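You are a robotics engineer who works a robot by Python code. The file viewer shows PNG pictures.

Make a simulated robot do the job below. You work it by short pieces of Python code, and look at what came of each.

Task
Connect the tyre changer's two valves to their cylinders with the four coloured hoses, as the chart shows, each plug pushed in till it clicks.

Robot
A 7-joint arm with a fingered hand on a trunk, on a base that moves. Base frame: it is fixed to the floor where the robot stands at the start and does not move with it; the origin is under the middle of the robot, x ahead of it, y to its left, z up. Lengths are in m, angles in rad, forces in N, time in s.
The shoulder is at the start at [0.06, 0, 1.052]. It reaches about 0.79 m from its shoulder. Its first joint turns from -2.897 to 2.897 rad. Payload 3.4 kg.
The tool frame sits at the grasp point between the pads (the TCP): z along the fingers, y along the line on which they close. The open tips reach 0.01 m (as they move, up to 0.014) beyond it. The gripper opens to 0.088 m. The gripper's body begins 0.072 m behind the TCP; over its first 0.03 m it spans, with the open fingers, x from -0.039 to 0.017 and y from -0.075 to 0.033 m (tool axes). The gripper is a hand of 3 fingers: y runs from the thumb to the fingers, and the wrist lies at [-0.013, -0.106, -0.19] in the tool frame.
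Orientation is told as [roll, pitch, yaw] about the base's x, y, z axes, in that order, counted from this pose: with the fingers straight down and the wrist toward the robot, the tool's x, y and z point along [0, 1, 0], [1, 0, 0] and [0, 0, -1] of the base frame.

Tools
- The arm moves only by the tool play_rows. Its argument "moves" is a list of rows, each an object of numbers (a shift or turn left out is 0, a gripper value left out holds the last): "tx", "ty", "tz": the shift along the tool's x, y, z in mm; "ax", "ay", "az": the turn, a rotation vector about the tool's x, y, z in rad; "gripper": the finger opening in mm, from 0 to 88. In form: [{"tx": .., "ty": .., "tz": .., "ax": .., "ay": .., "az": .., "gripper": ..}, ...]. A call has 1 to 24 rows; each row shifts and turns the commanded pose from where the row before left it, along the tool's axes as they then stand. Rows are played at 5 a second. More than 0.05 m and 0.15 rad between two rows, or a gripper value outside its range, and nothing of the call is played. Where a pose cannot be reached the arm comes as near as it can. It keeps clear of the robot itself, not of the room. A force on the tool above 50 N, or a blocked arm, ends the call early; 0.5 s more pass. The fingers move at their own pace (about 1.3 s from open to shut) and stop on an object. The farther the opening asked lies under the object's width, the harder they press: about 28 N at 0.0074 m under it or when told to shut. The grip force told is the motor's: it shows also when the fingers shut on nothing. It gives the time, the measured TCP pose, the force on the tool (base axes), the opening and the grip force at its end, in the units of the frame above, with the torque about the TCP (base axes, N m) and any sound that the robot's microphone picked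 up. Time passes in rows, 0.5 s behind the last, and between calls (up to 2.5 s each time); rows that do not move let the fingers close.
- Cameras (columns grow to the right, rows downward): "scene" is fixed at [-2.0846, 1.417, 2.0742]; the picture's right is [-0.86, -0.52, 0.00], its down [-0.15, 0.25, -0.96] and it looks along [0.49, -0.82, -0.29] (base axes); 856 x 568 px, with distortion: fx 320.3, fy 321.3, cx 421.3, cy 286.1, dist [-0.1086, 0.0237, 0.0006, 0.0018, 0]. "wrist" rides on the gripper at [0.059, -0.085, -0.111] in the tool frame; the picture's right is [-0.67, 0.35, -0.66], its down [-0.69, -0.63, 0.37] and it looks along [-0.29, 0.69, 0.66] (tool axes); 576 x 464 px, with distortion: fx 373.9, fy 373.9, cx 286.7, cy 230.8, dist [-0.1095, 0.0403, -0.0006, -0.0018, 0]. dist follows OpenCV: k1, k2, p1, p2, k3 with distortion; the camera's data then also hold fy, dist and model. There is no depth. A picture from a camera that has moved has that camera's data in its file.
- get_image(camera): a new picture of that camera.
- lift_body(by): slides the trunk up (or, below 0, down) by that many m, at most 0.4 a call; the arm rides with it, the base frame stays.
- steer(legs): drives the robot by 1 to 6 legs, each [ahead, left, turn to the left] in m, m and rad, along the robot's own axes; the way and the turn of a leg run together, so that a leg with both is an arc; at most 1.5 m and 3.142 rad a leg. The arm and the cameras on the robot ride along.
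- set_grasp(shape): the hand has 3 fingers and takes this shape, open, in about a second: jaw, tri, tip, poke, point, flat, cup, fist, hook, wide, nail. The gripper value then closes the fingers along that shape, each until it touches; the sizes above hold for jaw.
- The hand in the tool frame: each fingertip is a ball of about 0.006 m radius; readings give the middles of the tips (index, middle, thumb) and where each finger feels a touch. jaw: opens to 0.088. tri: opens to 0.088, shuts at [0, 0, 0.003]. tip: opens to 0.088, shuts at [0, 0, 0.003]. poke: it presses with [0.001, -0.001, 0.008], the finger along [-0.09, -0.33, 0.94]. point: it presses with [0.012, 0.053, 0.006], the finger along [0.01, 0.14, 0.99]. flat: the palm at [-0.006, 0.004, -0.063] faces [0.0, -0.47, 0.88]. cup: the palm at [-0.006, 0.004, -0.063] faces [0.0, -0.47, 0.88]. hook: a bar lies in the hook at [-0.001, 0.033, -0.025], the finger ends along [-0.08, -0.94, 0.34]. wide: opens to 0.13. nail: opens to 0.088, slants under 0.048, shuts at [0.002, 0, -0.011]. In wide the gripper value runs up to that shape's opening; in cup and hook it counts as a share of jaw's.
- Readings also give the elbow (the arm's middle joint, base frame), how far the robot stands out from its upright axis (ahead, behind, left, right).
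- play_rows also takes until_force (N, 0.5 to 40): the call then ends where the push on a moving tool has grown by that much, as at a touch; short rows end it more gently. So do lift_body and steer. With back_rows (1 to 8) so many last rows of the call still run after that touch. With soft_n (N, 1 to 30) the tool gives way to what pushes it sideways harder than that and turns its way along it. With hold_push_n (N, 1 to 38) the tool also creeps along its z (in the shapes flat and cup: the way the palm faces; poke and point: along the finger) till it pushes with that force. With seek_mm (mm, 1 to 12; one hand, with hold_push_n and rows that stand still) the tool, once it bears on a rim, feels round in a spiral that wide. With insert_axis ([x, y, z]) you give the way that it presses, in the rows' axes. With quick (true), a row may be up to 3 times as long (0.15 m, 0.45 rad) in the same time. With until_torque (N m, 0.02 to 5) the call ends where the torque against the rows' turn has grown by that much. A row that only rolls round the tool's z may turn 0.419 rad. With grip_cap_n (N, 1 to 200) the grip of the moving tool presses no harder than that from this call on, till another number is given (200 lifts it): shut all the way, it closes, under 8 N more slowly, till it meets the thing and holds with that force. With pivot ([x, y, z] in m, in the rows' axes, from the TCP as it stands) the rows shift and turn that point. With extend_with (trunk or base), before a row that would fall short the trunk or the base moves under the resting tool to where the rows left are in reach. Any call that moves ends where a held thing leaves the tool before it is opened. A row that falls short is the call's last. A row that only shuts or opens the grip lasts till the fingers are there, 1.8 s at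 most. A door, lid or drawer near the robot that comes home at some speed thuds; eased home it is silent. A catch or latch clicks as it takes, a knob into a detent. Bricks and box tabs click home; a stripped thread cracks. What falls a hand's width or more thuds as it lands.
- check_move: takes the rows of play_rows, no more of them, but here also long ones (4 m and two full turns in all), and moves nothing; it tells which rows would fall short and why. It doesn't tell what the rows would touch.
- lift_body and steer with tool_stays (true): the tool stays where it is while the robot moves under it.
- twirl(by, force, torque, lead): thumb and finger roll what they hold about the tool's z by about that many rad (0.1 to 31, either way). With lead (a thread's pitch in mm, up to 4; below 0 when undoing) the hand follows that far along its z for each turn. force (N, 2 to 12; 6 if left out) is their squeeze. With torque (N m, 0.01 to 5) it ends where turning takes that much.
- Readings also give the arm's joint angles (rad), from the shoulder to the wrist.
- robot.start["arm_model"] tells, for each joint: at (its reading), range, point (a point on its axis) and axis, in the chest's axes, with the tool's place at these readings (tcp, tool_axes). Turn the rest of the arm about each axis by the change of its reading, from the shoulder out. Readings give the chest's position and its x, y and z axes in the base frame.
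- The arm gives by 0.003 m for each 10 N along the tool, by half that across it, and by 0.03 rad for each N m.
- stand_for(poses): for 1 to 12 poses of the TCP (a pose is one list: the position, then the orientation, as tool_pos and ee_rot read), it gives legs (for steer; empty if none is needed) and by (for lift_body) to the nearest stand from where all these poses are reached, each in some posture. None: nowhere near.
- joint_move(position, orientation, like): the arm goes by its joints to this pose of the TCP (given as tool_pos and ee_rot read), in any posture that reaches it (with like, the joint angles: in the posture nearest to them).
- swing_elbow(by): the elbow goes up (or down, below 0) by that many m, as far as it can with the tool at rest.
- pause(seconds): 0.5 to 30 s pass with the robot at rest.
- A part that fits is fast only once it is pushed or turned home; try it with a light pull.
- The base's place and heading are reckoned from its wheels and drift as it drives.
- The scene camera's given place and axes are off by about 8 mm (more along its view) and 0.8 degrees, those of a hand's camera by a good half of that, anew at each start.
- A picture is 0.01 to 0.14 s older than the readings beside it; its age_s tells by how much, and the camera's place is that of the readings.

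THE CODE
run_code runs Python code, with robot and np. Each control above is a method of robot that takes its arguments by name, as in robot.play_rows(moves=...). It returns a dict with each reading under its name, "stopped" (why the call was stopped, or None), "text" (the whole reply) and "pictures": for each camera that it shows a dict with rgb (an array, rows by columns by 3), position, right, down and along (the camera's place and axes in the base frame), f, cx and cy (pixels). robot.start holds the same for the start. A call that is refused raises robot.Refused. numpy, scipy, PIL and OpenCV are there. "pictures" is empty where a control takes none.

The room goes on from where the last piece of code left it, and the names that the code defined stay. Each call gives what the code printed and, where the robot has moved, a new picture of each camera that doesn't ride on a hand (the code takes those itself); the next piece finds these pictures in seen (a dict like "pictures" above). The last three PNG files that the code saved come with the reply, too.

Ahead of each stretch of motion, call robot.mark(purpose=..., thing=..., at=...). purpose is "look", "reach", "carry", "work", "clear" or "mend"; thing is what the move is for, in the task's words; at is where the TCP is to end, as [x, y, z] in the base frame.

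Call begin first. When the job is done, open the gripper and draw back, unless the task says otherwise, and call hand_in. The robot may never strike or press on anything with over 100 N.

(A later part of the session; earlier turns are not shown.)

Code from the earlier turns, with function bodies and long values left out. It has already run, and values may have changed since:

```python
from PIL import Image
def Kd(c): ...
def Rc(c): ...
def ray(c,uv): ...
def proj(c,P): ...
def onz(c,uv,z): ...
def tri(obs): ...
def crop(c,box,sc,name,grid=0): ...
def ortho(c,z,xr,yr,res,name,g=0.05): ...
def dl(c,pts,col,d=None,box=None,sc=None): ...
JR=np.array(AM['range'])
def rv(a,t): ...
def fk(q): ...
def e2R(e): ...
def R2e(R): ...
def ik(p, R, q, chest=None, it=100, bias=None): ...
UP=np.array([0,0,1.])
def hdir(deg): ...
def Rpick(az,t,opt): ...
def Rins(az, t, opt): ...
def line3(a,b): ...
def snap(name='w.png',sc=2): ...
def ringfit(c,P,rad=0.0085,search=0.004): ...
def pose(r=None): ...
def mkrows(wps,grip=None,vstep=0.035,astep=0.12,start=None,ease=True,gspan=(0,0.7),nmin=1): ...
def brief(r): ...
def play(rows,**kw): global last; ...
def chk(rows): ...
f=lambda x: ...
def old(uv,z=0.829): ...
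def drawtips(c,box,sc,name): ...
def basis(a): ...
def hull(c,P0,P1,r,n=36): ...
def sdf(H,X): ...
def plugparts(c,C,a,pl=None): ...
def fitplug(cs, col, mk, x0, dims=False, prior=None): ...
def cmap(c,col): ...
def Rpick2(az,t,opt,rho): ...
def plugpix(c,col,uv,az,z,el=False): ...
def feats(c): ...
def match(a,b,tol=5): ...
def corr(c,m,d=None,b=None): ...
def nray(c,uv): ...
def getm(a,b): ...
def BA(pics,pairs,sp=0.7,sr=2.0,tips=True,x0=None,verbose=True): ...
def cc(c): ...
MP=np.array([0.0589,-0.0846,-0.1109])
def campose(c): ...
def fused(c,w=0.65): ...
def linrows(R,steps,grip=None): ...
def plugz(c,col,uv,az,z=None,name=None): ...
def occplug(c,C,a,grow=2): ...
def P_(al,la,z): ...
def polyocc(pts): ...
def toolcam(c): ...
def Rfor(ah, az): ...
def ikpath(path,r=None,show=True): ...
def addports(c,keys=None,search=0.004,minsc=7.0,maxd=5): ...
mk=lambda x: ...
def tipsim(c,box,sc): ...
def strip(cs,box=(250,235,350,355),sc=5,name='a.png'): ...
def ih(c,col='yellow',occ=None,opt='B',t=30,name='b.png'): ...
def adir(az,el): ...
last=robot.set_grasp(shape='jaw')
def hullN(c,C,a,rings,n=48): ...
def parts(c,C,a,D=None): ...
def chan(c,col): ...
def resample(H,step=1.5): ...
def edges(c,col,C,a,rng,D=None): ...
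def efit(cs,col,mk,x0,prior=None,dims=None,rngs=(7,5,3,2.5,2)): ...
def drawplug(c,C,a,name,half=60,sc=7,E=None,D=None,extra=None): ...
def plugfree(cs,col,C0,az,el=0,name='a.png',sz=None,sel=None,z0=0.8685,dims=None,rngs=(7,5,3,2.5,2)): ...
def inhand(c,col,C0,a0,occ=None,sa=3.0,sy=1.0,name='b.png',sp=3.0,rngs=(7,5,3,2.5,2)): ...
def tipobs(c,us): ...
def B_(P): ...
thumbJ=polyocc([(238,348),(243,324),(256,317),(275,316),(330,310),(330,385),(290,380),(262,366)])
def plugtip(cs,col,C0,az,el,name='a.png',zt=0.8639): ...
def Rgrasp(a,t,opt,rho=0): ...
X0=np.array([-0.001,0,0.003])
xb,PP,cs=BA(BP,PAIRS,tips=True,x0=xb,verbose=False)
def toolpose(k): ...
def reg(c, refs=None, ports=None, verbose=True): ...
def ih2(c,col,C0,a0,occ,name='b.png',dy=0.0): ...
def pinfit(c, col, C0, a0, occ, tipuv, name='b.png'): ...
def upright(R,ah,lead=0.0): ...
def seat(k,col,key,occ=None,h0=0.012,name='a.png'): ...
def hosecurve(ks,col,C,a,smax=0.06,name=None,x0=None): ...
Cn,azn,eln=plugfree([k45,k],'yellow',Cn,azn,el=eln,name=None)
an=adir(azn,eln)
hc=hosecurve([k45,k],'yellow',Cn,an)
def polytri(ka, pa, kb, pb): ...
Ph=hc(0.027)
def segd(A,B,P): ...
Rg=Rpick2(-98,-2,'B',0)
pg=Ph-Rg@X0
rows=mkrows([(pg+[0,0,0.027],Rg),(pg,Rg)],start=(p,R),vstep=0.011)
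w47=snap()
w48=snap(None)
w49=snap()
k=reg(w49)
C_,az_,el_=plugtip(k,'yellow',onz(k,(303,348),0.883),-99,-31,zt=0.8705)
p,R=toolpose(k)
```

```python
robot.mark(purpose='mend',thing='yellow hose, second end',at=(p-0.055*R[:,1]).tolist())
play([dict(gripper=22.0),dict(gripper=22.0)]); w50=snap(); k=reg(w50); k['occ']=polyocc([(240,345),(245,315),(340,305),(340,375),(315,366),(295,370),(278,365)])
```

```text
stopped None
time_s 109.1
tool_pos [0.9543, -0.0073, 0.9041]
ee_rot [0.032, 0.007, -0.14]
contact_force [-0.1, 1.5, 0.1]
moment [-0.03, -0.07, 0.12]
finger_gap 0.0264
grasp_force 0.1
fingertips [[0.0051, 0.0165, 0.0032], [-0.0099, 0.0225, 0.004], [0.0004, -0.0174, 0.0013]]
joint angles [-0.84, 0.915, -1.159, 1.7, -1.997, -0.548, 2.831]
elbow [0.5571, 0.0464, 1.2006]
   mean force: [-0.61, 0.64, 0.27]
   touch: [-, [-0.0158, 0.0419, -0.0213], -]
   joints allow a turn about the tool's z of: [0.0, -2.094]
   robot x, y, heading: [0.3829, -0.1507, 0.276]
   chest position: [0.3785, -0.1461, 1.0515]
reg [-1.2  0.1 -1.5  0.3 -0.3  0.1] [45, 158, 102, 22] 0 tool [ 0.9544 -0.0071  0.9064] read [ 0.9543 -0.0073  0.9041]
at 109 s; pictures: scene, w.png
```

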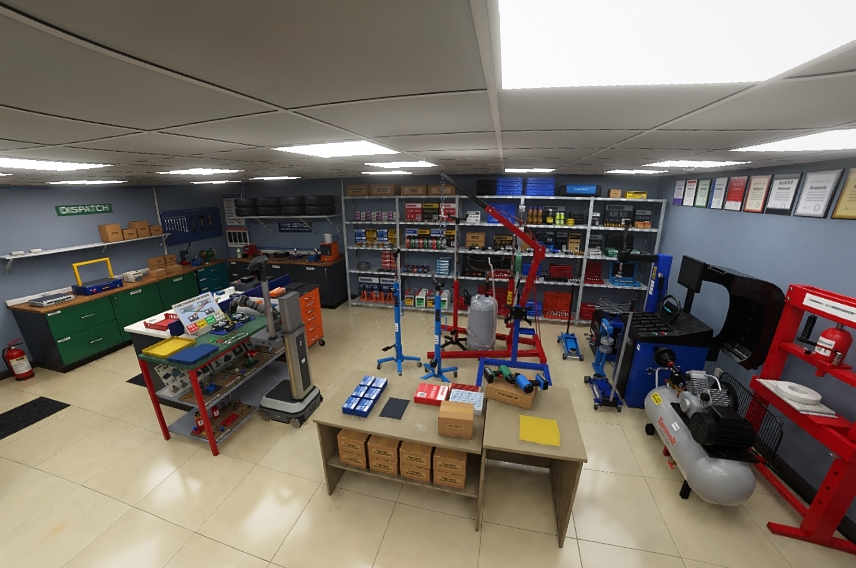

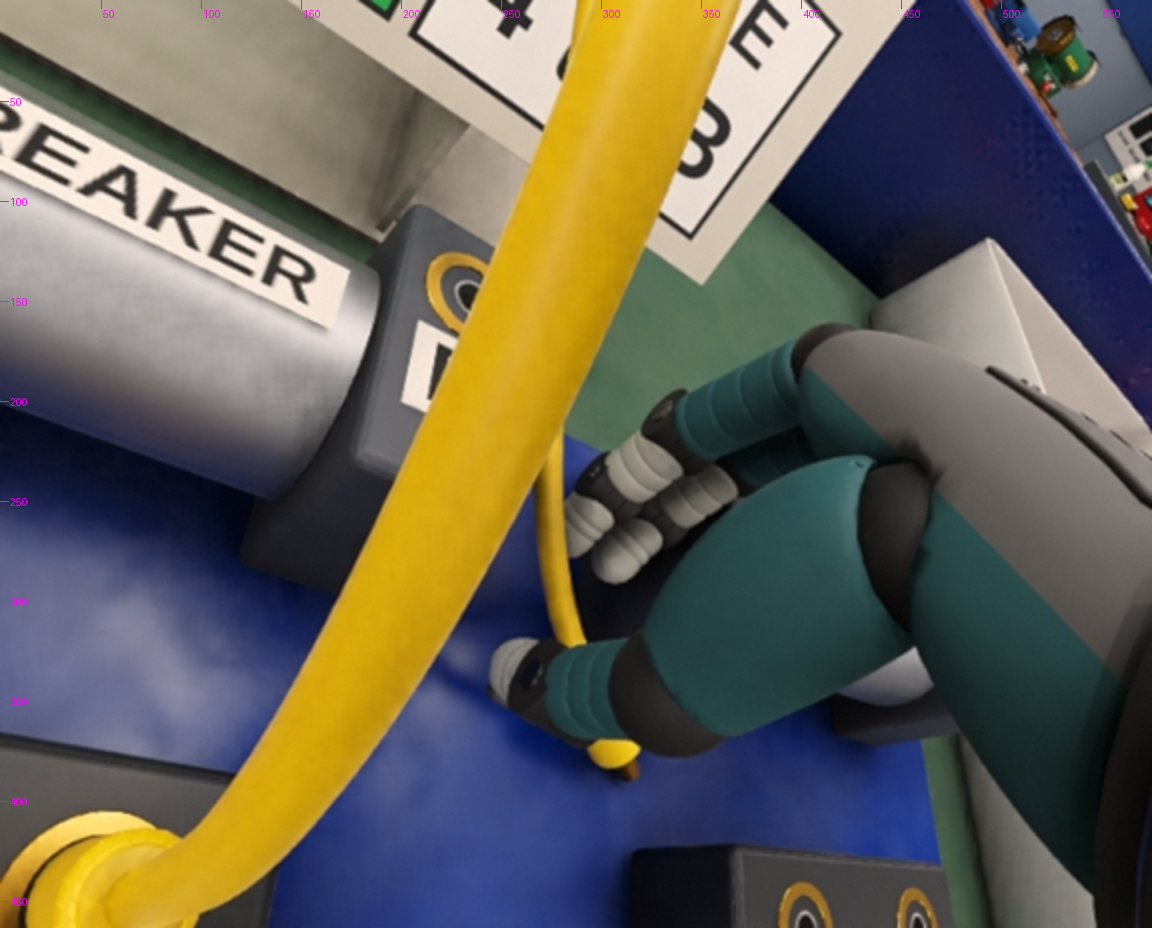

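```python
p,R=toolpose(k)
def T_(x,y,z): return (p+R@np.array([x,y,z])*1e-3,R)
wps=[T_(2,-10,2),T_(5,-30,4),T_(8,-62,3)]
rows=mkrows(wps,start=(p,R),vstep=0.009,grip=24,gspan=(0,1))+mkrows([T_(6,-54,0),T_(-2,-52,-22)],start=wps[-1],vstep=0.011); chk(rows)
play(rows); w51=snap(); addports(w51,['B','p3'],maxd=8); k=reg(w51)
```

```text
14 every row is in reach
fingertips at the last pose, as now bent (base frame): [[0.918, -0.001, 0.925], [0.916, -0.016, 0.925], [0.883, -0.001, 0.926]]
stopped None
time_s 112.9
tool_pos [0.901, -0.0048, 0.9284]
ee_rot [0.032, 0.007, -0.141]
contact_force [-0.2, -0.3, 0.4]
moment [-0.01, -0.02, 0.04]
finger_gap 0.0245
grasp_force 0.1
fingertips [[0.0045, 0.0183, 0.0033], [-0.0108, 0.0182, 0.0027], [0.0003, -0.0189, 0.0023]]
joint angles [-1.086, 0.796, -1.309, 1.927, -2.042, -0.524, 2.831]
elbow [0.5068, 0.0524, 1.2282]
   joints allow a turn about the tool's z of: [0.175, -2.618]
   robot x, y, heading: [0.3829, -0.1507, 0.276]
   chest position: [0.3784, -0.1463, 1.0515]
B [253.4 118.3] [2.8 0.3] 9.66 11.5 False
p3 [382.  371.1] [1.7 2.1] 7.93 7.2 False
reg [-0.3  0.1 -0.9 -1.1  0.1  0.1] [134, 137, 158, 139] 0 tool [ 0.902  -0.0045  0.9284] read [ 0.901  -0.0048  0.9284]
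at 113 s; pictures: scene, w.png
```

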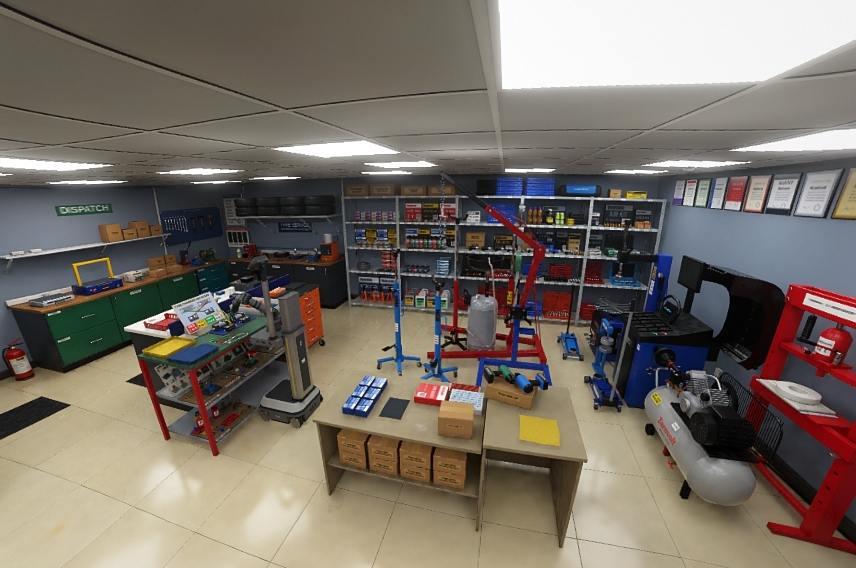

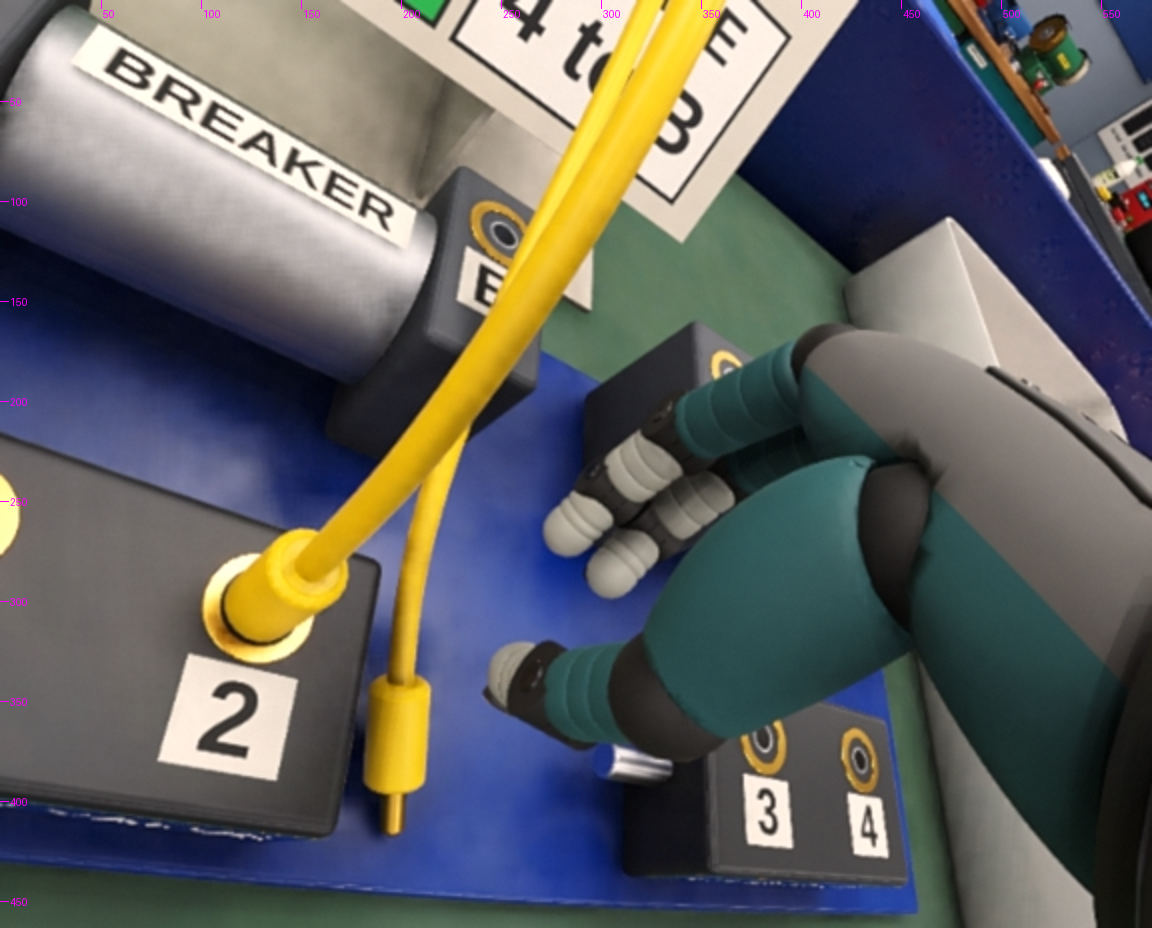

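```python
w52=snap(None); addports(w52,['p4'],maxd=8); k=reg(w52); k52=k
Cn,azn,eln=plugtip(k,'yellow',onz(k,(198,367),0.882),-150,-28,zt=0.8705)
plugfree(k,'yellow',Cn,azn,el=eln,name=None); an=adir(azn,eln); print(B_(Cn+0.026*an))
```

```text
p4 [429.6 379.6] [ 0.7 -0.8] 8.88 9.4 True
reg [-0.5 -0.  -0.7 -0.9  0.6  0.5] [650, 133, 130, 142] 1 tool [ 0.9017 -0.0046  0.9285] read [ 0.901  -0.0048  0.9284]
plug [ 0.879  -0.0027  0.8783] [ 0.8442 -0.2449  0.8783] az -149.2 el -17.9 err 0.281
plug [ 0.879  -0.0027  0.8784] az -139.9 el -32.2 err 0.211 []
[ 0.8202 -0.2512  0.8704]
at 113 s; pictures: a.png
```

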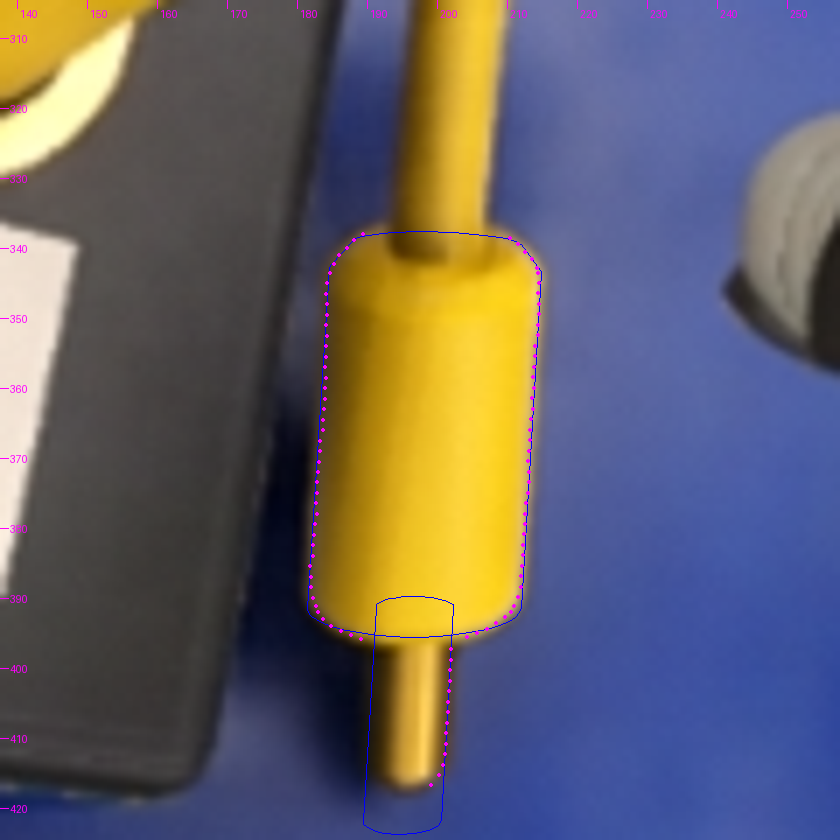

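```python
c=snap('w.png')
print(last['text'])
```

```text
time_s: 112.9
tool_pos: [0.901, -0.0048, 0.9284]
ee_rot: [0.032, 0.007, -0.141]
contact_force: [-0.2, -0.3, 0.4]
moment: [-0.01, -0.02, 0.04]
finger_gap: 0.0245
grasp_force: 0.1
shape: jaw
fingertips: [[0.0045, 0.0183, 0.0033], [-0.0108, 0.0182, 0.0027], [0.0003, -0.0189, 0.0023]]
joint angles: [-1.086, 0.796, -1.309, 1.927, -2.042, -0.524, 2.831]
elbow: [0.5068, 0.0524, 1.2282]
joints allow a turn about the tool's z of: [0.175, -2.618]
trunk travel left (down, up): [-0.525, 0.065]
robot x, y, heading: [0.3829, -0.1507, 0.276]
stands out: [0.585, 0.273, 0.261, 0.277]
chest position: [0.3784, -0.1463, 1.0515]
chest axes: [[0.9613, 0.2756, 0.0002], [-0.2756, 0.9613, -0.0008], [-0.0004, 0.0007, 1.0]]
at 113 s; pictures: w.png
```

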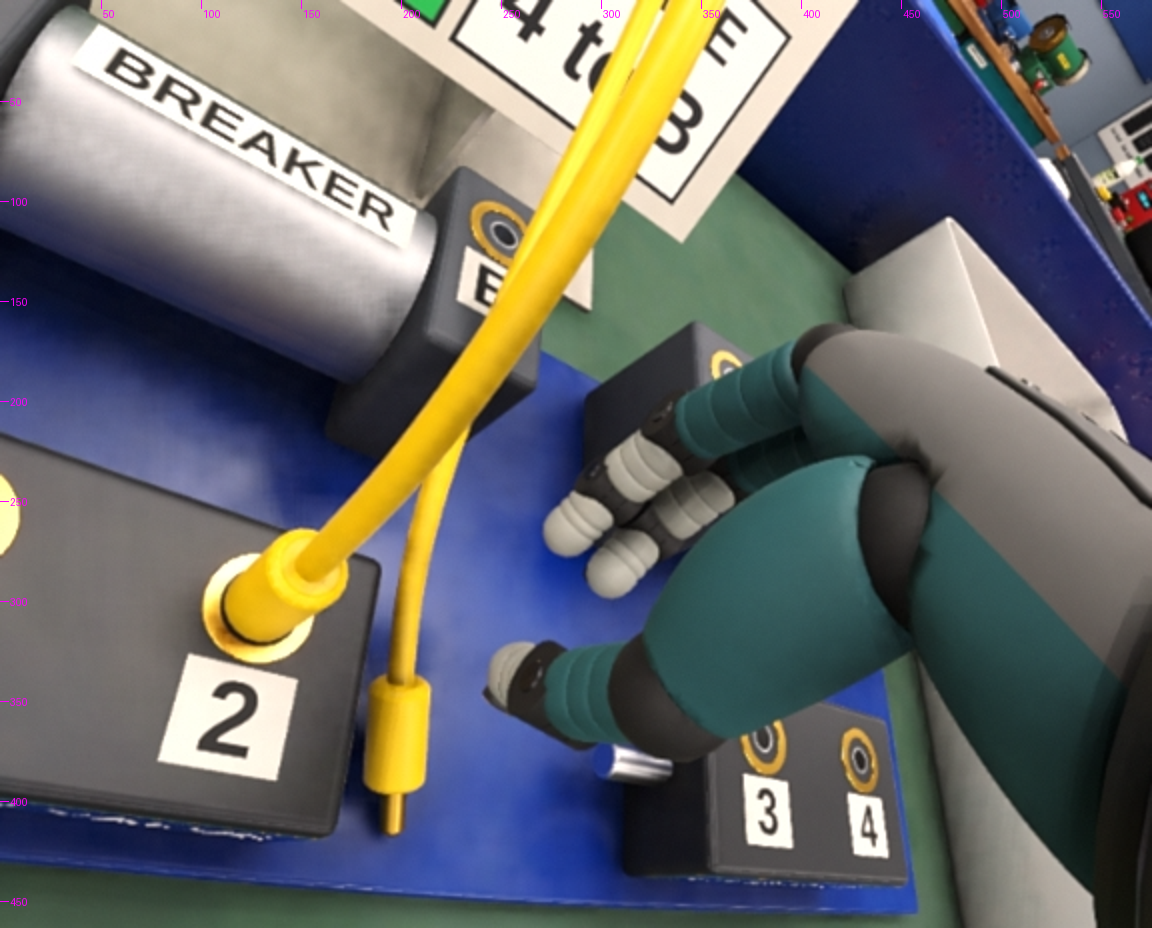

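```python
G=globals()
for n in ['w49','w50','w51','w52']:
    cq=G[n]; print(n,np.round(cq['position'],3),cq['r']['tool_pos'],cq['r']['ee_rot'],cq['r']['time_s'] if 'time_s' in cq['r'] else '')
w53=c; addports(w53,['2','3','4','B'] if '2' in PP else None); k53=reg(w53)
print(PP.keys())
ims=[Image.fromarray(G[n]['rgb']) for n in ['w49','w50','w51','w53']]
o=Image.new('RGB',(1152,928))
for i,im in enumerate(ims): o.paste(im,((i%2)*576,(i//2)*464))
o.save('a.png')
C1,az1,el1=plugfree([k53],'yellow',np.array([0.879,-0.003,0.88]),-143,-28,name='b.png')
print(B_(C1))
```

```text
w49 [0.879 0.059 1.02 ] [0.9537, -0.0072, 0.9047] [0.032, 0.009, -0.141] 107.4
w50 [0.88  0.059 1.021] [0.9543, -0.0073, 0.9041] [0.032, 0.007, -0.14] 109.1
w51 [0.827 0.062 1.042] [0.901, -0.0048, 0.9284] [0.032, 0.007, -0.141] 112.9
w52 [0.827 0.062 1.042] [0.901, -0.0048, 0.9284] [0.032, 0.007, -0.141] 112.9
p2 [137.  288.1] [  9.3 -16.4] 2.52 14.3 False
p4 [429.6 379.6] [ 0.7 -0.8] 8.88 9.7 True
B [253.4 118.3] [2.8 0.3] 9.65 11.8 False
reg [-0.5 -0.  -0.6 -1.1  0.4  0.5] [355, 654, 127, 134] 1 tool [ 0.9018 -0.0046  0.9286] read [ 0.901  -0.0048  0.9284]
dict_keys(['p1', 'p2', 'p3', 'p4', 'A', 'B', 'C', 'D', 'yf', 'yn', 'plateFR'])
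plug [ 0.879  -0.0026  0.8787] az -139.8 el -32.2 err 0.198 []
[ 0.8442 -0.2448  0.8787]
at 113 s; pictures: a.png, b.png
```

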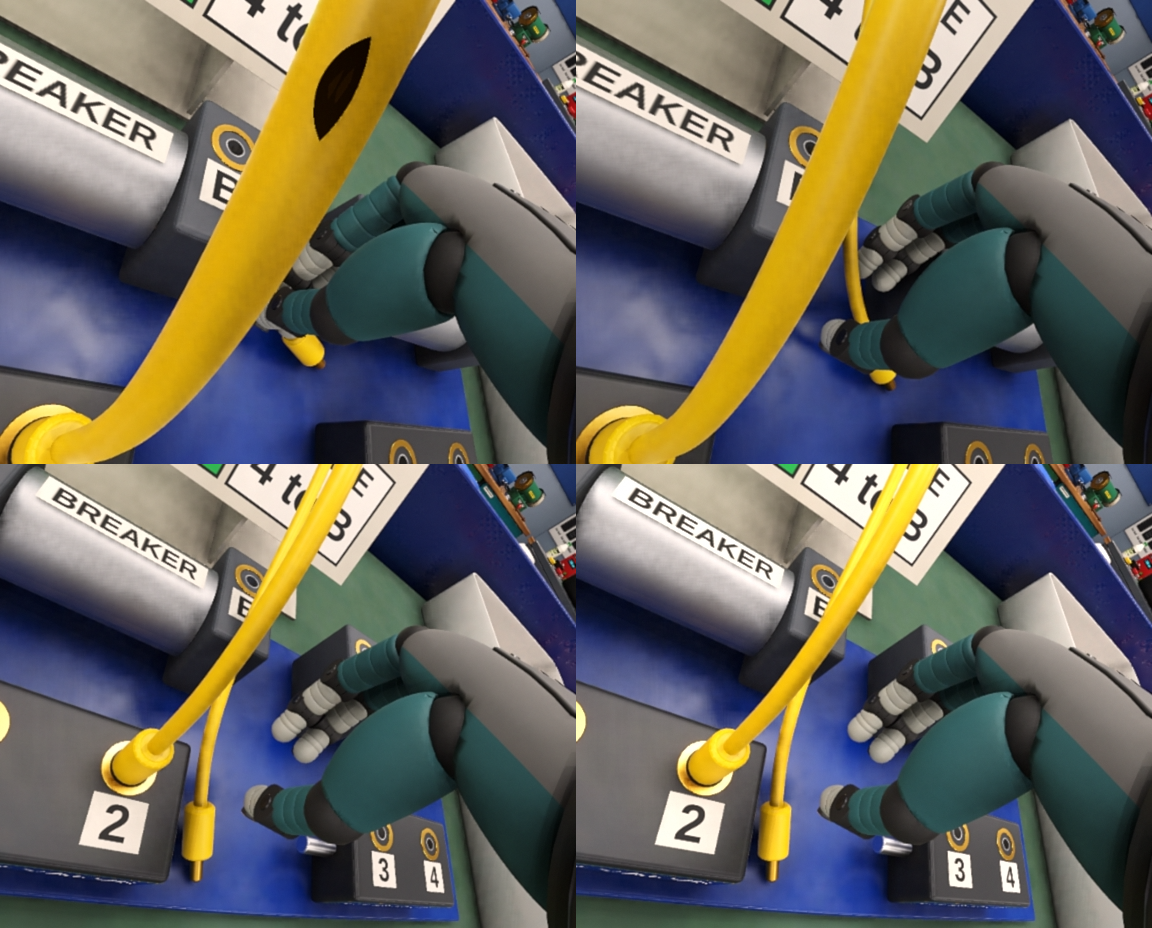

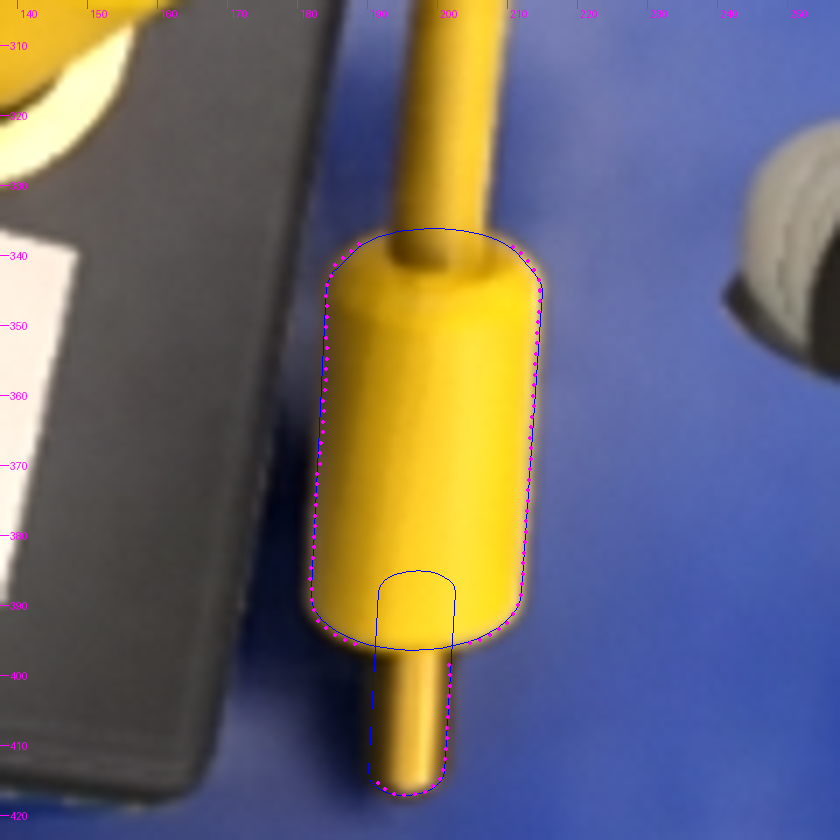

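```python
def iksurvey(p,R,n=60,seed=0,r=None,dz=0.0):
    r=r or last; cp=np.array(r['chest position'])+[0,0,dz]; CR=np.array(r['chest axes']).T; rs=np.random.RandomState(seed); out=[]
    for i in range(n):
        q=rs.uniform(JR[:,0],JR[:,1])*0.85; q,e,er,P=ik(CR.T@(p-cp),CR.T@R,q,it=60)
        if e<1e-3 and er<0.01:
            m=np.min(np.minimum(q-JR[:,0],JR[:,1]-q)); 
            if not any(np.abs(q-o[0]).max()<0.35 for o in out): out.append((q,m,CR@P[3]+cp,CR@P[5]+cp))
    for q,m,e,w_ in sorted(out,key=lambda o:-o[1]): print(q.round(2),'margin',round(m,2),'elbow',e.round(2),'wrist',w_.round(2))
    return out
v_=ray(k53,proj(k53,C1)); an=adir(az1,el1); Cn=C1+v_*((0.8705-0.026*an[2])-C1[2])/v_[2]; print(Cn,B_(Cn))
Rg=Rgrasp(an,45,'B'); print(R2e(Rg)); pg=Cn-0.003*an-Rg@X0
iksurvey(pg,Rg)
ah=Rg.T@an; print(ah)
for az in (-160,-140,-120,-100):
    Ri=Rfor(ah,az); print('C',az); iksurvey(PP['C']+[0,0,0.016],Ri,30)
```

```text
[ 8.77092322e-01 -2.78694807e-04  8.84360972e-01] [ 0.843  -0.242   0.8844]
[-0.22312084  0.         -0.86910684]
[-0.93  0.96 -1.01  1.53  0.11  1.    1.2 ] margin 1.01 elbow [0.54 0.07 1.19] wrist [0.83 0.1  1.08]
[-0.72  0.79 -0.65  1.53 -0.27  1.02  1.44] margin 0.99 elbow [0.56 0.03 1.22] wrist [0.83 0.1  1.08]
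[-0.41  0.69 -0.22  1.53 -0.61  1.1   1.64] margin 0.91 elbow [ 0.59 -0.01  1.23] wrist [0.83 0.1  1.08]
[-1.06  1.23 -1.33  1.53  0.55  1.08  0.92] margin 0.83 elbow [0.53 0.1  1.13] wrist [0.83 0.1  1.08]
[ 0.    0.71  0.34  1.53 -0.95  1.26  1.81] margin 0.75 elbow [ 0.62 -0.07  1.23] wrist [0.83 0.1  1.08]
[ 0.26  0.81  0.72  1.53  1.95 -1.42 -1.24] margin 0.59 elbow [ 0.64 -0.1   1.21] wrist [0.83 0.1  1.08]
[-1.09  1.45 -1.53  1.53 -2.3  -1.2  -2.37] margin 0.56 elbow [0.52 0.12 1.08] wrist [0.83 0.1  1.08]
[ 2.12 -1.13  1.92  1.53  0.39  1.04  1.02] margin 0.34 elbow [0.53 0.09 1.15] wrist [0.83 0.1  1.08]
[-2.65 -1.06 -2.    1.53 -1.52  1.68  1.96] margin 0.22 elbow [ 0.67 -0.15  1.17] wrist [0.83 0.1  1.08]
[ 2.07 -1.31  1.74  1.53 -2.48 -1.12 -2.28] margin 0.16 elbow [0.52 0.11 1.11] wrist [0.83 0.1  1.08]
[ 2.43 -0.78  2.5   1.53  2.86 -1.02 -1.7 ] margin 0.0 elbow [0.57 0.03 1.22] wrist [0.83 0.1  1.08]
[-7.07106781e-01 -1.83427876e-17  7.07106781e-01]
C -160
[ 0.35  0.64  0.5   1.72  1.43 -0.84 -0.1 ] margin 0.84 elbow [ 0.62 -0.13  1.24] wrist [0.84 0.01 1.07]
[-0.31  0.6  -0.32  1.72  1.78 -0.51 -0.12] margin 0.84 elbow [ 0.59 -0.04  1.25] wrist [0.84 0.01 1.07]
[-0.96  1.18 -1.33  1.72  0.98  0.33  1.3 ] margin 0.84 elbow [0.55 0.09 1.14] wrist [0.84 0.01 1.07]
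[-0.89  0.99 -1.14  1.72  0.29  0.22  1.83] margin 0.84 elbow [0.55 0.06 1.18] wrist [0.84 0.01 1.07]
[-0.99  1.31 -1.43  1.72 -1.92 -0.43 -1.98] margin 0.75 elbow [0.54 0.1  1.11] wrist [0.84 0.01 1.07]
[ 0.83  1.08  1.23  1.72  1.02 -1.29 -0.29] margin 0.72 elbow [ 0.65 -0.22  1.16] wrist [0.84 0.01 1.07]
[-2.32 -1.07 -1.91  1.72  1.02 -1.28 -0.28] margin 0.39 elbow [ 0.65 -0.22  1.17] wrist [0.84 0.01 1.07]
[ 2.19 -1.13  1.86  1.72  0.84  0.29  1.39] margin 0.34 elbow [0.55 0.08 1.15] wrist [0.84 0.01 1.07]
[ 2.43 -0.78  2.29  1.72  2.36 -0.28 -0.44] margin 0.27 elbow [0.57 0.02 1.22] wrist [0.84 0.01 1.07]
[ 2.17 -1.22  1.78  1.72 -2.08 -0.36 -1.9 ] margin 0.25 elbow [0.55 0.09 1.13] wrist [0.84 0.01 1.07]
[-2.29 -1.14 -1.85  1.72 -2.18  1.33  2.82] margin 0.18 elbow [ 0.66 -0.23  1.15] wrist [0.84 0.01 1.07]
[ 0.69  0.86  0.98  1.72 -1.95  1.1   2.96] margin 0.05 elbow [ 0.64 -0.19  1.21] wrist [0.84 0.01 1.07]
C -140
[ 0.58  0.59  0.59  1.84  1.09 -0.5  -0.1 ] margin 0.73 elbow [ 0.6  -0.16  1.25] wrist [ 0.83 -0.05  1.07]
[ 0.86  0.77  0.97  1.84  1.04 -0.69 -0.28] margin 0.73 elbow [ 0.62 -0.21  1.23] wrist [ 0.83 -0.05  1.07]
[ 1.07  1.17  1.36  1.84  0.88 -0.99 -0.56] margin 0.73 elbow [ 0.63 -0.28  1.15] wrist [ 0.83 -0.05  1.07]
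[-0.28  0.55 -0.43  1.84  0.75 -0.17  0.64] margin 0.73 elbow [ 0.58 -0.06  1.26] wrist [ 0.83 -0.05  1.07]
[-0.79  0.9  -1.13  1.84  2.11  0.29 -0.3 ] margin 0.73 elbow [0.57 0.04 1.2 ] wrist [ 0.83 -0.05  1.07]
[-0.44  0.61 -0.63  1.84  0.32 -0.12  1.16] margin 0.73 elbow [ 0.58 -0.03  1.25] wrist [ 0.83 -0.05  1.07]
[-2.11 -1.04 -1.88  1.84  0.94 -0.91 -0.48] margin 0.42 elbow [ 0.63 -0.26  1.17] wrist [ 0.83 -0.05  1.07]
[-0.3   0.56 -0.47  1.84 -2.44  0.16 -2.44] margin 0.42 elbow [ 0.58 -0.05  1.26] wrist [ 0.83 -0.05  1.07]
[ 2.27 -1.07  1.86  1.84  2.06  0.43 -0.09] margin 0.39 elbow [0.56 0.07 1.17] wrist [ 0.83 -0.05  1.07]
[-2.08 -1.14 -1.81  1.84 -2.25  0.97  2.6 ] margin 0.33 elbow [ 0.63 -0.28  1.15] wrist [ 0.83 -0.05  1.07]
[ 2.21 -1.37  1.64  1.84 -1.05 -0.66 -2.99] margin 0.01 elbow [0.56 0.1  1.1 ] wrist [ 0.83 -0.05  1.07]
C -120
[ 1.08  0.9   1.1   1.8   1.   -0.37 -0.67] margin 0.77 elbow [ 0.61 -0.26  1.2 ] wrist [ 0.85 -0.11  1.07]
[ 0.84  0.67  0.74  1.8   0.64 -0.18 -0.06] margin 0.77 elbow [ 0.6  -0.21  1.24] wrist [ 0.85 -0.11  1.07]
[ 0.71  0.61  0.57  1.8   0.26 -0.15  0.42] margin 0.77 elbow [ 0.6  -0.19  1.25] wrist [ 0.85 -0.11  1.07]
[ 0.08  0.54 -0.19  1.8  -0.91 -0.27  1.89] margin 0.77 elbow [ 0.6  -0.1   1.26] wrist [ 0.85 -0.11  1.07]
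[-0.15  0.59 -0.47  1.8   2.14  0.37 -1.04] margin 0.72 elbow [ 0.6  -0.07  1.25] wrist [ 0.85 -0.11  1.07]
[-2.   -1.01 -1.93  1.8   1.02 -0.46 -0.8 ] margin 0.46 elbow [ 0.61 -0.28  1.18] wrist [ 0.85 -0.11  1.07]
[ 2.46 -1.05  1.89  1.8   2.2   0.8  -0.52] margin 0.41 elbow [0.6  0.04 1.17] wrist [ 0.85 -0.11  1.07]
[ 0.74  0.62  0.6   1.8  -2.8   0.15 -2.83] margin 0.06 elbow [ 0.6  -0.19  1.25] wrist [ 0.85 -0.11  1.07]
[-2.36 -0.64 -2.48  1.8  -2.67  0.16 -2.99] margin 0.01 elbow [ 0.6  -0.2   1.24] wrist [ 0.85 -0.11  1.07]
C -100
[ 0.33  0.65 -0.04  1.61  1.55  0.55 -0.91] margin 0.95 elbow [ 0.62 -0.14  1.24] wrist [ 0.88 -0.16  1.07]
[ 0.73  0.7   0.49  1.61  1.21  0.33 -0.81] margin 0.95 elbow [ 0.62 -0.2   1.23] wrist [ 0.88 -0.16  1.07]
[-0.12  0.75 -0.63  1.61  1.81  0.8  -0.86] margin 0.95 elbow [ 0.63 -0.07  1.22] wrist [ 0.88 -0.16  1.07]
[ 1.02  0.88  0.91  1.61  0.28  0.17 -0.12] margin 0.95 elbow [ 0.61 -0.25  1.2 ] wrist [ 0.88 -0.16  1.07]
[ 1.09  0.96  1.03  1.62 -0.33  0.17  0.4 ] margin 0.95 elbow [ 0.61 -0.27  1.19] wrist [ 0.88 -0.16  1.07]
[-0.13  0.75 -0.64  1.62 -1.33 -0.81  2.28] margin 0.72 elbow [ 0.63 -0.07  1.22] wrist [ 0.88 -0.17  1.07]
[ 1.24  1.34  1.43  1.61  1.71 -0.46 -2.01] margin 0.72 elbow [ 0.61 -0.32  1.11] wrist [ 0.88 -0.17  1.07]
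[-2.01 -1.03 -2.02  1.62 -0.72  0.2   0.72] margin 0.44 elbow [ 0.61 -0.28  1.17] wrist [ 0.88 -0.17  1.07]
[ 2.69 -1.11  1.93  1.62  2.14  1.15 -0.68] margin 0.18 elbow [0.64 0.01 1.16] wrist [ 0.88 -0.16  1.07]
at 113 s; pictures: none, as the robot has not moved
```

```python
t=toolcam(w53)
def onx(uv,x):
    r=ray(t,uv); s=(x-t['position'][0])/r[0]; P=t['position']+s*r; return P,s
for nm,uv,x,rp in [('itip',(287,261),0.0045,16),('iDIP',(331,214),0.005,17),('iPIP',(416,183),0.007,22),('iprox',(480,225),0.008,35),('ttip',(262,340),0.0003,17),('tIP',(331,348),0.0,30),('tmid',(385,305),0,52),('tMCP',(452,280),0.0,45),('tmeta',(520,360),-0.003,65)]:
    P,s=onx(uv,x); print(nm,(P*1e3).round(1),'r',round(rp/374*s*1e3,1))
crop(w53,(220,140,576,464),3,'a.png',20)
print(B_(np.array(last['chest position'])))
```

```text
itip [ 4.5 20.   2.2] r 7.2
iDIP [  5.   42.1 -17.1] r 7.8
iPIP [  7.   26.3 -64.8] r 8.0
iprox [  8.  -12.1 -87.3] r 9.1
ttip [  0.3 -20.7  -0.9] r 6.6
tIP [  0.  -31.3 -39.5] r 9.0
tmid [  0.  -20.2 -55.9] r 15.1
tMCP [ -0.  -18.4 -75.9] r 12.1
tmeta [ -3.  -42.1 -89.3] r 14.5
[ 0.3234 -0.2449  1.0515]
at 113 s; pictures: a.png
```

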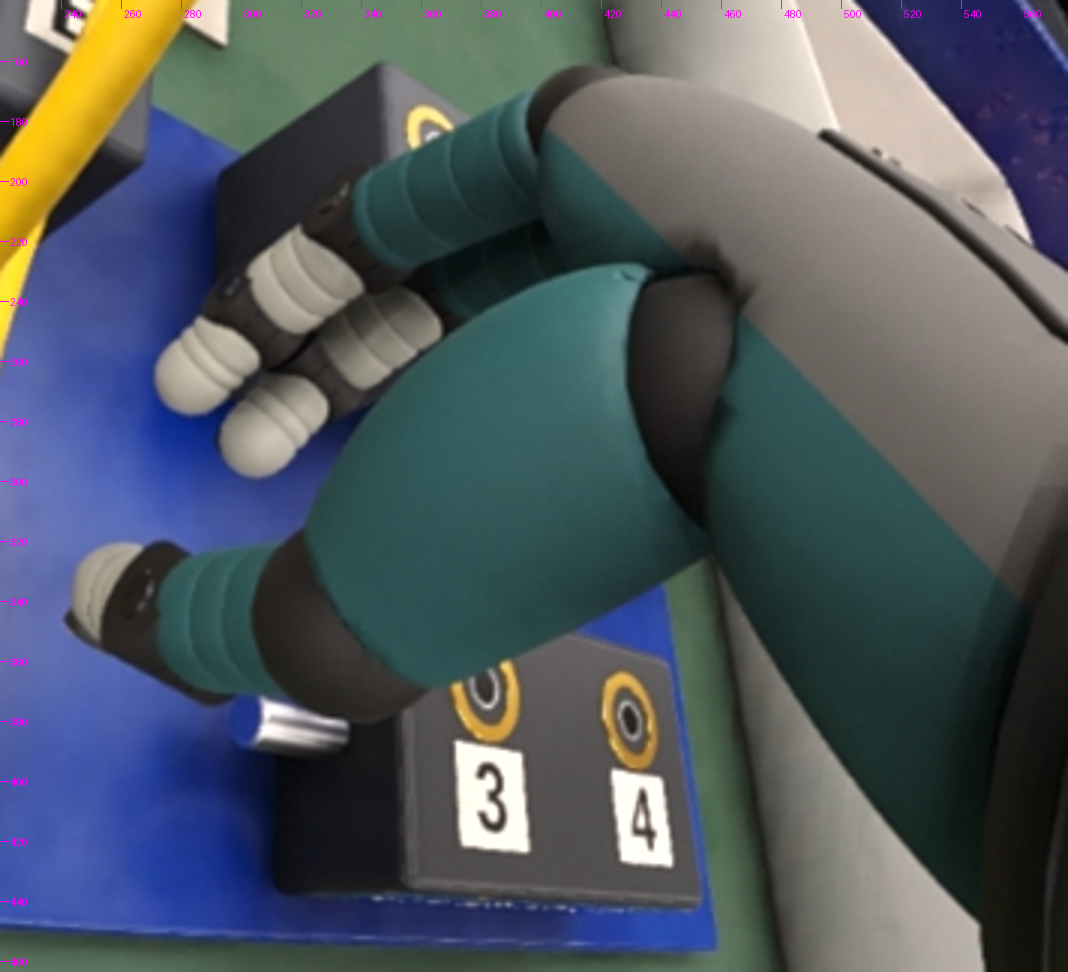

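```python
Rb=rv(UP,np.radians(16.0))
def W_(v,u,z): return Rb@np.array([v,u,z],float)
BOX={'table':((0.592,1.3),(-1,1.2),(0.5,0.8615)),'plate':((0.809,0.99),(-0.491,-0.06),(0.86,0.868)),
'V12':((0.818,0.870),(-0.222,-0.127),(0.86,0.9045)),'V34':((0.817,0.870),(-0.421,-0.323),(0.86,0.9047)),
'sp12':((0.839,0.849),(-0.127,-0.103),(0.883,0.893)),'sp34':((0.839,0.849),(-0.323,-0.302),(0.883,0.893)),
'cylAB':((0.914,0.975),(-0.245,-0.096),(0.86,0.9266)),'cylCD':((0.914,0.975),(-0.45,-0.303),(0.86,0.9266)),
'tray':((0.70,1.1),(-0.9,-0.546),(0.86,0.946)),'chart':((1.02,1.15),(-0.309,0.0),(0.86,1.2))}
def handpts(g=25):
    d=(g-24.5)*1e-3; o=[]
    def cap(a,b,r0,r1,nm,n=6):
        for s in np.linspace(0,1,n): o.append((np.array(a)*(1-s)+np.array(b)*s,r0*(1-s)+r1*s,nm))
    for xt,xp,xm,nm in ((0.0045,0.007,0.011,'index'),(-0.0108,-0.011,-0.012,'middle')):
        tp=[xt,0.0183+d/2,0.003]; pp=[xp,0.039+d*0.2,-0.021]; cap(tp,pp,0.006,0.008,nm); cap(pp,[xm,0.025,-0.063],0.008,0.010,nm+'P')
    cap([0,-0.0189-d/2,0.002],[0,-0.032-d*0.25,-0.038],0.0065,0.010,'thumb',8); cap([0,-0.032-d*0.25,-0.038],[0,-0.02,-0.075],0.012,0.015,'thenar')
    cap([-0.011,0.008,-0.078],[-0.012,-0.06,-0.13],0.027,0.032,'palm'); cap([-0.012,-0.06,-0.13],[-0.013,-0.106,-0.19],0.035,0.045,'wrist')
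    cap(MP+[0.003,-0.007,-0.007],MP+[0.008,-0.02,-0.02],0.022,0.024,'cam',2)
    return np.array([q[0] for q in o]),np.array([q[1] for q in o]),[q[2] for q in o]
STR={}   # standing plugs and strands: polylines (world) with a radius
STR['y2plug']=(np.array([PP['p2'],PP['p2']+[0,0,0.022]]),0.007)
STR['y2hose']=(np.array([PP['p2']+[0,0,0.025],W_(0.867,-0.197,0.967),W_(0.888,-0.192,1.005),W_(0.903,-0.188,1.021)]),0.003)
def clear(p,R,g=25,top=3,skip=()):
    H,r,nm=handpts(g); Wd=p+H@R.T; Bq=Wd@Rb; o=[]
    for k,b in BOX.items():
        if k in skip: continue
        b=np.array(b); q=np.maximum(b[:,0]-Bq,Bq-b[:,1]); d=np.linalg.norm(np.maximum(q,0),axis=1)+np.minimum(q.max(1),0)-r; i=d.argmin(); o.append((round(d[i]*1e3,1),k,nm[i]))
    for k,(L,rr) in STR.items():
        if k in skip: continue
        s=np.linspace(0,len(L)-1,10*len(L)); Q=np.c_[[np.interp(s,range(len(L)),L[:,j]) for j in range(3)]].T
        d=np.linalg.norm(Wd[:,None]-Q[None],axis=2).min(1)-r-rr; i=d.argmin(); o.append((round(d[i]*1e3,1),k,nm[i]))
    return sorted(o)[:top]
def clearpath(path,g=25,top=2,skip=()):
    for p,R in path: print(B_(p),clear(p,R,g,top,skip))
print(clear(*pose()))
for u in (-0.242,-0.25,-0.258,-0.265,-0.272):
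  for azb in (-156,-180):
    for rho in (0,15,25,35):
        a_=adir(azb+16,-30); R=Rgrasp(a_,45,'A',rho); p=W_(0.843,u,0.884)-0.003*a_-R@X0
        print(u,azb,rho,round(R[2,1],2),clear(p,R,22))
```

```text
[(np.float64(20.4), 'cylAB', 'index'), (np.float64(25.4), 'V12', 'thumb'), (np.float64(29.0), 'cylCD', 'middle')]
-0.242 -156 0 0.0 [(np.float64(-16.2), 'V12', 'middle'), (np.float64(-10.6), 'y2plug', 'middleP'), (np.float64(-7.8), 'y2hose', 'middleP')]
-0.242 -156 15 0.22 [(np.float64(-13.3), 'V12', 'middle'), (np.float64(-3.9), 'y2plug', 'middleP'), (np.float64(-0.1), 'y2hose', 'middleP')]
-0.242 -156 25 0.37 [(np.float64(-9.7), 'V12', 'middle'), (np.float64(0.2), 'chart', 'wrist'), (np.float64(1.1), 'y2plug', 'middleP')]
-0.242 -156 35 0.5 [(np.float64(-7.0), 'V12', 'middle'), (np.float64(-5.8), 'chart', 'wrist'), (np.float64(3.2), 'plate', 'thumb')]
-0.242 -180 0 0.0 [(np.float64(-14.9), 'V12', 'middle'), (np.float64(-8.2), 'y2plug', 'middle'), (np.float64(1.0), 'y2hose', 'indexP')]
-0.242 -180 15 0.22 [(np.float64(-11.6), 'V12', 'middle'), (np.float64(-7.4), 'y2plug', 'middle'), (np.float64(3.2), 'y2hose', 'middleP')]
-0.242 -180 25 0.37 [(np.float64(-9.7), 'V12', 'middle'), (np.float64(-3.4), 'y2plug', 'middle'), (np.float64(4.5), 'y2hose', 'middle')]
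-0.242 -180 35 0.5 [(np.float64(-6.3), 'V12', 'middle'), (np.float64(1.9), 'y2plug', 'middle'), (np.float64(3.2), 'plate', 'thumb')]
-0.25 -156 0 0.0 [(np.float64(-13.0), 'V12', 'middle'), (np.float64(-4.2), 'y2plug', 'middleP'), (np.float64(-0.1), 'y2hose', 'middleP')]
-0.25 -156 15 0.22 [(np.float64(-8.2), 'V12', 'middle'), (np.float64(3.1), 'y2plug', 'middleP'), (np.float64(7.3), 'y2hose', 'middleP')]
-0.25 -156 25 0.37 [(np.float64(-4.1), 'V12', 'middle'), (np.float64(5.7), 'plate', 'thumb'), (np.float64(6.3), 'chart', 'wrist')]
-0.25 -156 35 0.5 [(np.float64(-1.0), 'V12', 'middle'), (np.float64(1.2), 'chart', 'wrist'), (np.float64(3.2), 'plate', 'thumb')]
-0.25 -180 0 0.0 [(np.float64(-10.6), 'V12', 'middle'), (np.float64(-2.0), 'y2plug', 'middle'), (np.float64(7.5), 'y2hose', 'indexP')]
-0.25 -180 15 0.22 [(np.float64(-7.3), 'V12', 'middle'), (np.float64(0.6), 'y2plug', 'middle'), (np.float64(8.2), 'plate', 'thumb')]
-0.25 -180 25 0.37 [(np.float64(-3.4), 'V12', 'middle'), (np.float64(4.5), 'y2plug', 'middle'), (np.float64(5.7), 'plate', 'thumb')]
-0.25 -180 35 0.5 [(np.float64(0.1), 'V12', 'middle'), (np.float64(3.2), 'plate', 'thumb'), (np.float64(6.2), 'cylCD', 'wrist')]
-0.258 -156 0 0.0 [(np.float64(-9.8), 'V12', 'middle'), (np.float64(3.3), 'y2plug', 'middleP'), (np.float64(7.9), 'y2hose', 'middleP')]
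-0.258 -156 15 0.22 [(np.float64(-2.7), 'V12', 'middle'), (np.float64(8.2), 'plate', 'thumb'), (np.float64(10.2), 'y2plug', 'middleP')]
-0.258 -156 25 0.37 [(np.float64(1.8), 'V12', 'middle'), (np.float64(5.7), 'plate', 'thumb'), (np.float64(12.2), 'table', 'thumb')]
-0.258 -156 35 0.5 [(np.float64(3.2), 'plate', 'thumb'), (np.float64(4.1), 'cylCD', 'cam'), (np.float64(6.7), 'V12', 'middle')]
-0.258 -180 0 0.0 [(np.float64(-6.4), 'V12', 'middle'), (np.float64(5.5), 'y2plug', 'middle'), (np.float64(9.0), 'plate', 'middle')]
-0.258 -180 15 0.22 [(np.float64(-1.2), 'V12', 'middle'), (np.float64(8.2), 'plate', 'thumb'), (np.float64(8.6), 'y2plug', 'middle')]
-0.258 -180 25 0.37 [(np.float64(3.5), 'V12', 'middle'), (np.float64(5.7), 'plate', 'thumb'), (np.float64(8.0), 'sp34', 'thumb')]
-0.258 -180 35 0.5 [(np.float64(3.2), 'plate', 'thumb'), (np.float64(6.2), 'cylCD', 'wrist'), (np.float64(7.5), 'sp34', 'thumb')]
-0.265 -156 0 0.0 [(np.float64(-6.4), 'V12', 'middle'), (np.float64(9.0), 'plate', 'middle'), (np.float64(9.9), 'y2plug', 'middleP')]
-0.265 -156 15 0.22 [(np.float64(2.5), 'V12', 'middle'), (np.float64(8.2), 'plate', 'thumb'), (np.float64(14.1), 'sp34', 'thumb')]
-0.265 -156 25 0.37 [(np.float64(5.7), 'plate', 'thumb'), (np.float64(8.2), 'V12', 'middle'), (np.float64(12.2), 'table', 'thumb')]
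-0.265 -156 35 0.5 [(np.float64(3.2), 'plate', 'thumb'), (np.float64(4.1), 'cylCD', 'cam'), (np.float64(9.7), 'table', 'thumb')]
-0.265 -180 0 0.0 [(np.float64(-3.2), 'V12', 'middle'), (np.float64(8.6), 'sp34', 'thumb'), (np.float64(9.0), 'plate', 'middle')]
-0.265 -180 15 0.22 [(np.float64(4.3), 'sp34', 'thumb'), (np.float64(4.9), 'V12', 'middle'), (np.float64(8.2), 'plate', 'thumb')]
-0.265 -180 25 0.37 [(np.float64(3.0), 'sp34', 'thumb'), (np.float64(5.7), 'plate', 'thumb'), (np.float64(6.3), 'V34', 'thenar')]
-0.265 -180 35 0.5 [(np.float64(3.2), 'plate', 'thumb'), (np.float64(3.3), 'V34', 'thenar'), (np.float64(3.8), 'sp34', 'thumb')]
-0.272 -156 0 0.0 [(np.float64(-0.5), 'V12', 'middle'), (np.float64(7.4), 'sp34', 'thumb'), (np.float64(9.0), 'plate', 'middle')]
-0.272 -156 15 0.22 [(np.float64(8.2), 'V12', 'middle'), (np.float64(8.2), 'plate', 'thumb'), (np.float64(8.4), 'sp34', 'thumb')]
-0.272 -156 25 0.37 [(np.float64(5.7), 'plate', 'thumb'), (np.float64(10.2), 'sp34', 'thumb'), (np.float64(12.2), 'V34', 'thenar')]
-0.272 -156 35 0.5 [(np.float64(3.2), 'plate', 'thumb'), (np.float64(4.1), 'cylCD', 'cam'), (np.float64(9.7), 'table', 'thumb')]
-0.272 -180 0 0.0 [(np.float64(2.2), 'sp34', 'thumb'), (np.float64(3.6), 'V12', 'middle'), (np.float64(9.0), 'plate', 'middle')]
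-0.272 -180 15 0.22 [(np.float64(-1.0), 'sp34', 'thumb'), (np.float64(6.2), 'V34', 'thenar'), (np.float64(8.2), 'plate', 'thumb')]
-0.272 -180 25 0.37 [(np.float64(-1.3), 'sp34', 'thumb'), (np.float64(0.1), 'V34', 'thenar'), (np.float64(5.7), 'plate', 'thumb')]
-0.272 -180 35 0.5 [(np.float64(-3.7), 'V34', 'thenar'), (np.float64(0.8), 'sp34', 'thumb'), (np.float64(3.2), 'plate', 'thumb')]
at 113 s; pictures: none, as the robot has not moved
```

```python
def Ryaw(azy,rho=0):
    y=hdir(azy); R=np.c_[np.cross(y,-UP),y,-UP]; return rv(R[:,0],np.radians(rho))@R
Rr=Ryaw(36,0); 
for rho in (8,-8):
    R=Ryaw(36,rho)
    if R[2,1]>0: Rr=R
TIP=np.array([-0.003,0.0183,0.003])
p1=W_(0.864,-0.235,0.930)-Rr@TIP
rows=mkrows([(p1,Rr)],vstep=0.02,astep=0.13); clearpath(mkrows.path); ikpath(mkrows.path); chk(rows)
```

```text
[ 0.8636 -0.2521  0.9285] [(np.float64(20.0), 'cylAB', 'index'), (np.float64(25.3), 'V12', 'thumb')]
[ 0.8615 -0.2505  0.9287] [(np.float64(20.2), 'cylAB', 'index'), (np.float64(25.2), 'V12', 'thumb')]
[ 0.859  -0.2486  0.929 ] [(np.float64(21.3), 'cylAB', 'index'), (np.float64(25.1), 'V12', 'thumb')]
[ 0.8564 -0.2467  0.9293] [(np.float64(23.8), 'cylAB', 'index'), (np.float64(25.1), 'V12', 'thumb')]
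[ 0.8539 -0.2448  0.9295] [(np.float64(23.8), 'V12', 'index'), (np.float64(26.9), 'cylAB', 'index')]
[ 0.8514 -0.2429  0.9298] [(np.float64(22.1), 'V12', 'index'), (np.float64(23.9), 'y2hose', 'indexP')]
[ 0.8488 -0.241   0.9301] [(np.float64(19.2), 'y2hose', 'indexP'), (np.float64(21.0), 'V12', 'index')]
[ 0.8467 -0.2394  0.9303] [(np.float64(14.7), 'y2hose', 'indexP'), (np.float64(17.7), 'y2plug', 'index')]
[ 0.8456 -0.2385  0.9304] [(np.float64(12.6), 'y2hose', 'indexP'), (np.float64(15.8), 'y2plug', 'index')]
[-1.15  1.06 -1.5   1.95 -1.68 -0.75  2.62] 0.0 0.0 elbow [0.5  0.09 1.18] wrist [ 0.79 -0.01  1.12]
[-1.15  1.02 -1.49  1.98 -1.61 -0.74  2.45] 0.0 0.0 elbow [0.5  0.09 1.18] wrist [ 0.79 -0.02  1.12]
[-1.14  0.93 -1.45  2.01 -1.56 -0.7   2.26] 0.0 0.0 elbow [0.5  0.07 1.2 ] wrist [ 0.78 -0.03  1.11]
[-1.11  0.83 -1.4   2.04 -1.52 -0.67  2.07] 0.0 0.0 elbow [0.51 0.06 1.22] wrist [ 0.78 -0.04  1.11]
[-1.07  0.74 -1.35  2.06 -1.48 -0.66  1.88] 0.0 0.0 elbow [0.51 0.04 1.24] wrist [ 0.78 -0.05  1.11]
[-1.02  0.66 -1.3   2.08 -1.45 -0.67  1.71] 0.0 0.0 elbow [0.51 0.02 1.25] wrist [ 0.78 -0.06  1.11]
[-0.97  0.61 -1.25  2.08 -1.44 -0.7   1.57] 0.0 0.0 elbow [0.52 0.01 1.26] wrist [ 0.78 -0.07  1.11]
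[-0.92  0.57 -1.2   2.08 -1.44 -0.74  1.46] 0.0 0.0 elbow [ 0.52 -0.    1.26] wrist [ 0.78 -0.08  1.1 ]
[-0.88  0.55 -1.17  2.08 -1.44 -0.75  1.41] 0.0 0.0 elbow [ 0.52 -0.01  1.27] wrist [ 0.78 -0.08  1.1 ]
9 every row is in reach
fingertips at the last pose, as now bent (base frame): [[0.89, 0.02, 0.93], [0.899, 0.008, 0.93], [0.863, -0.006, 0.925]]
at 113 s; pictures: scene
```

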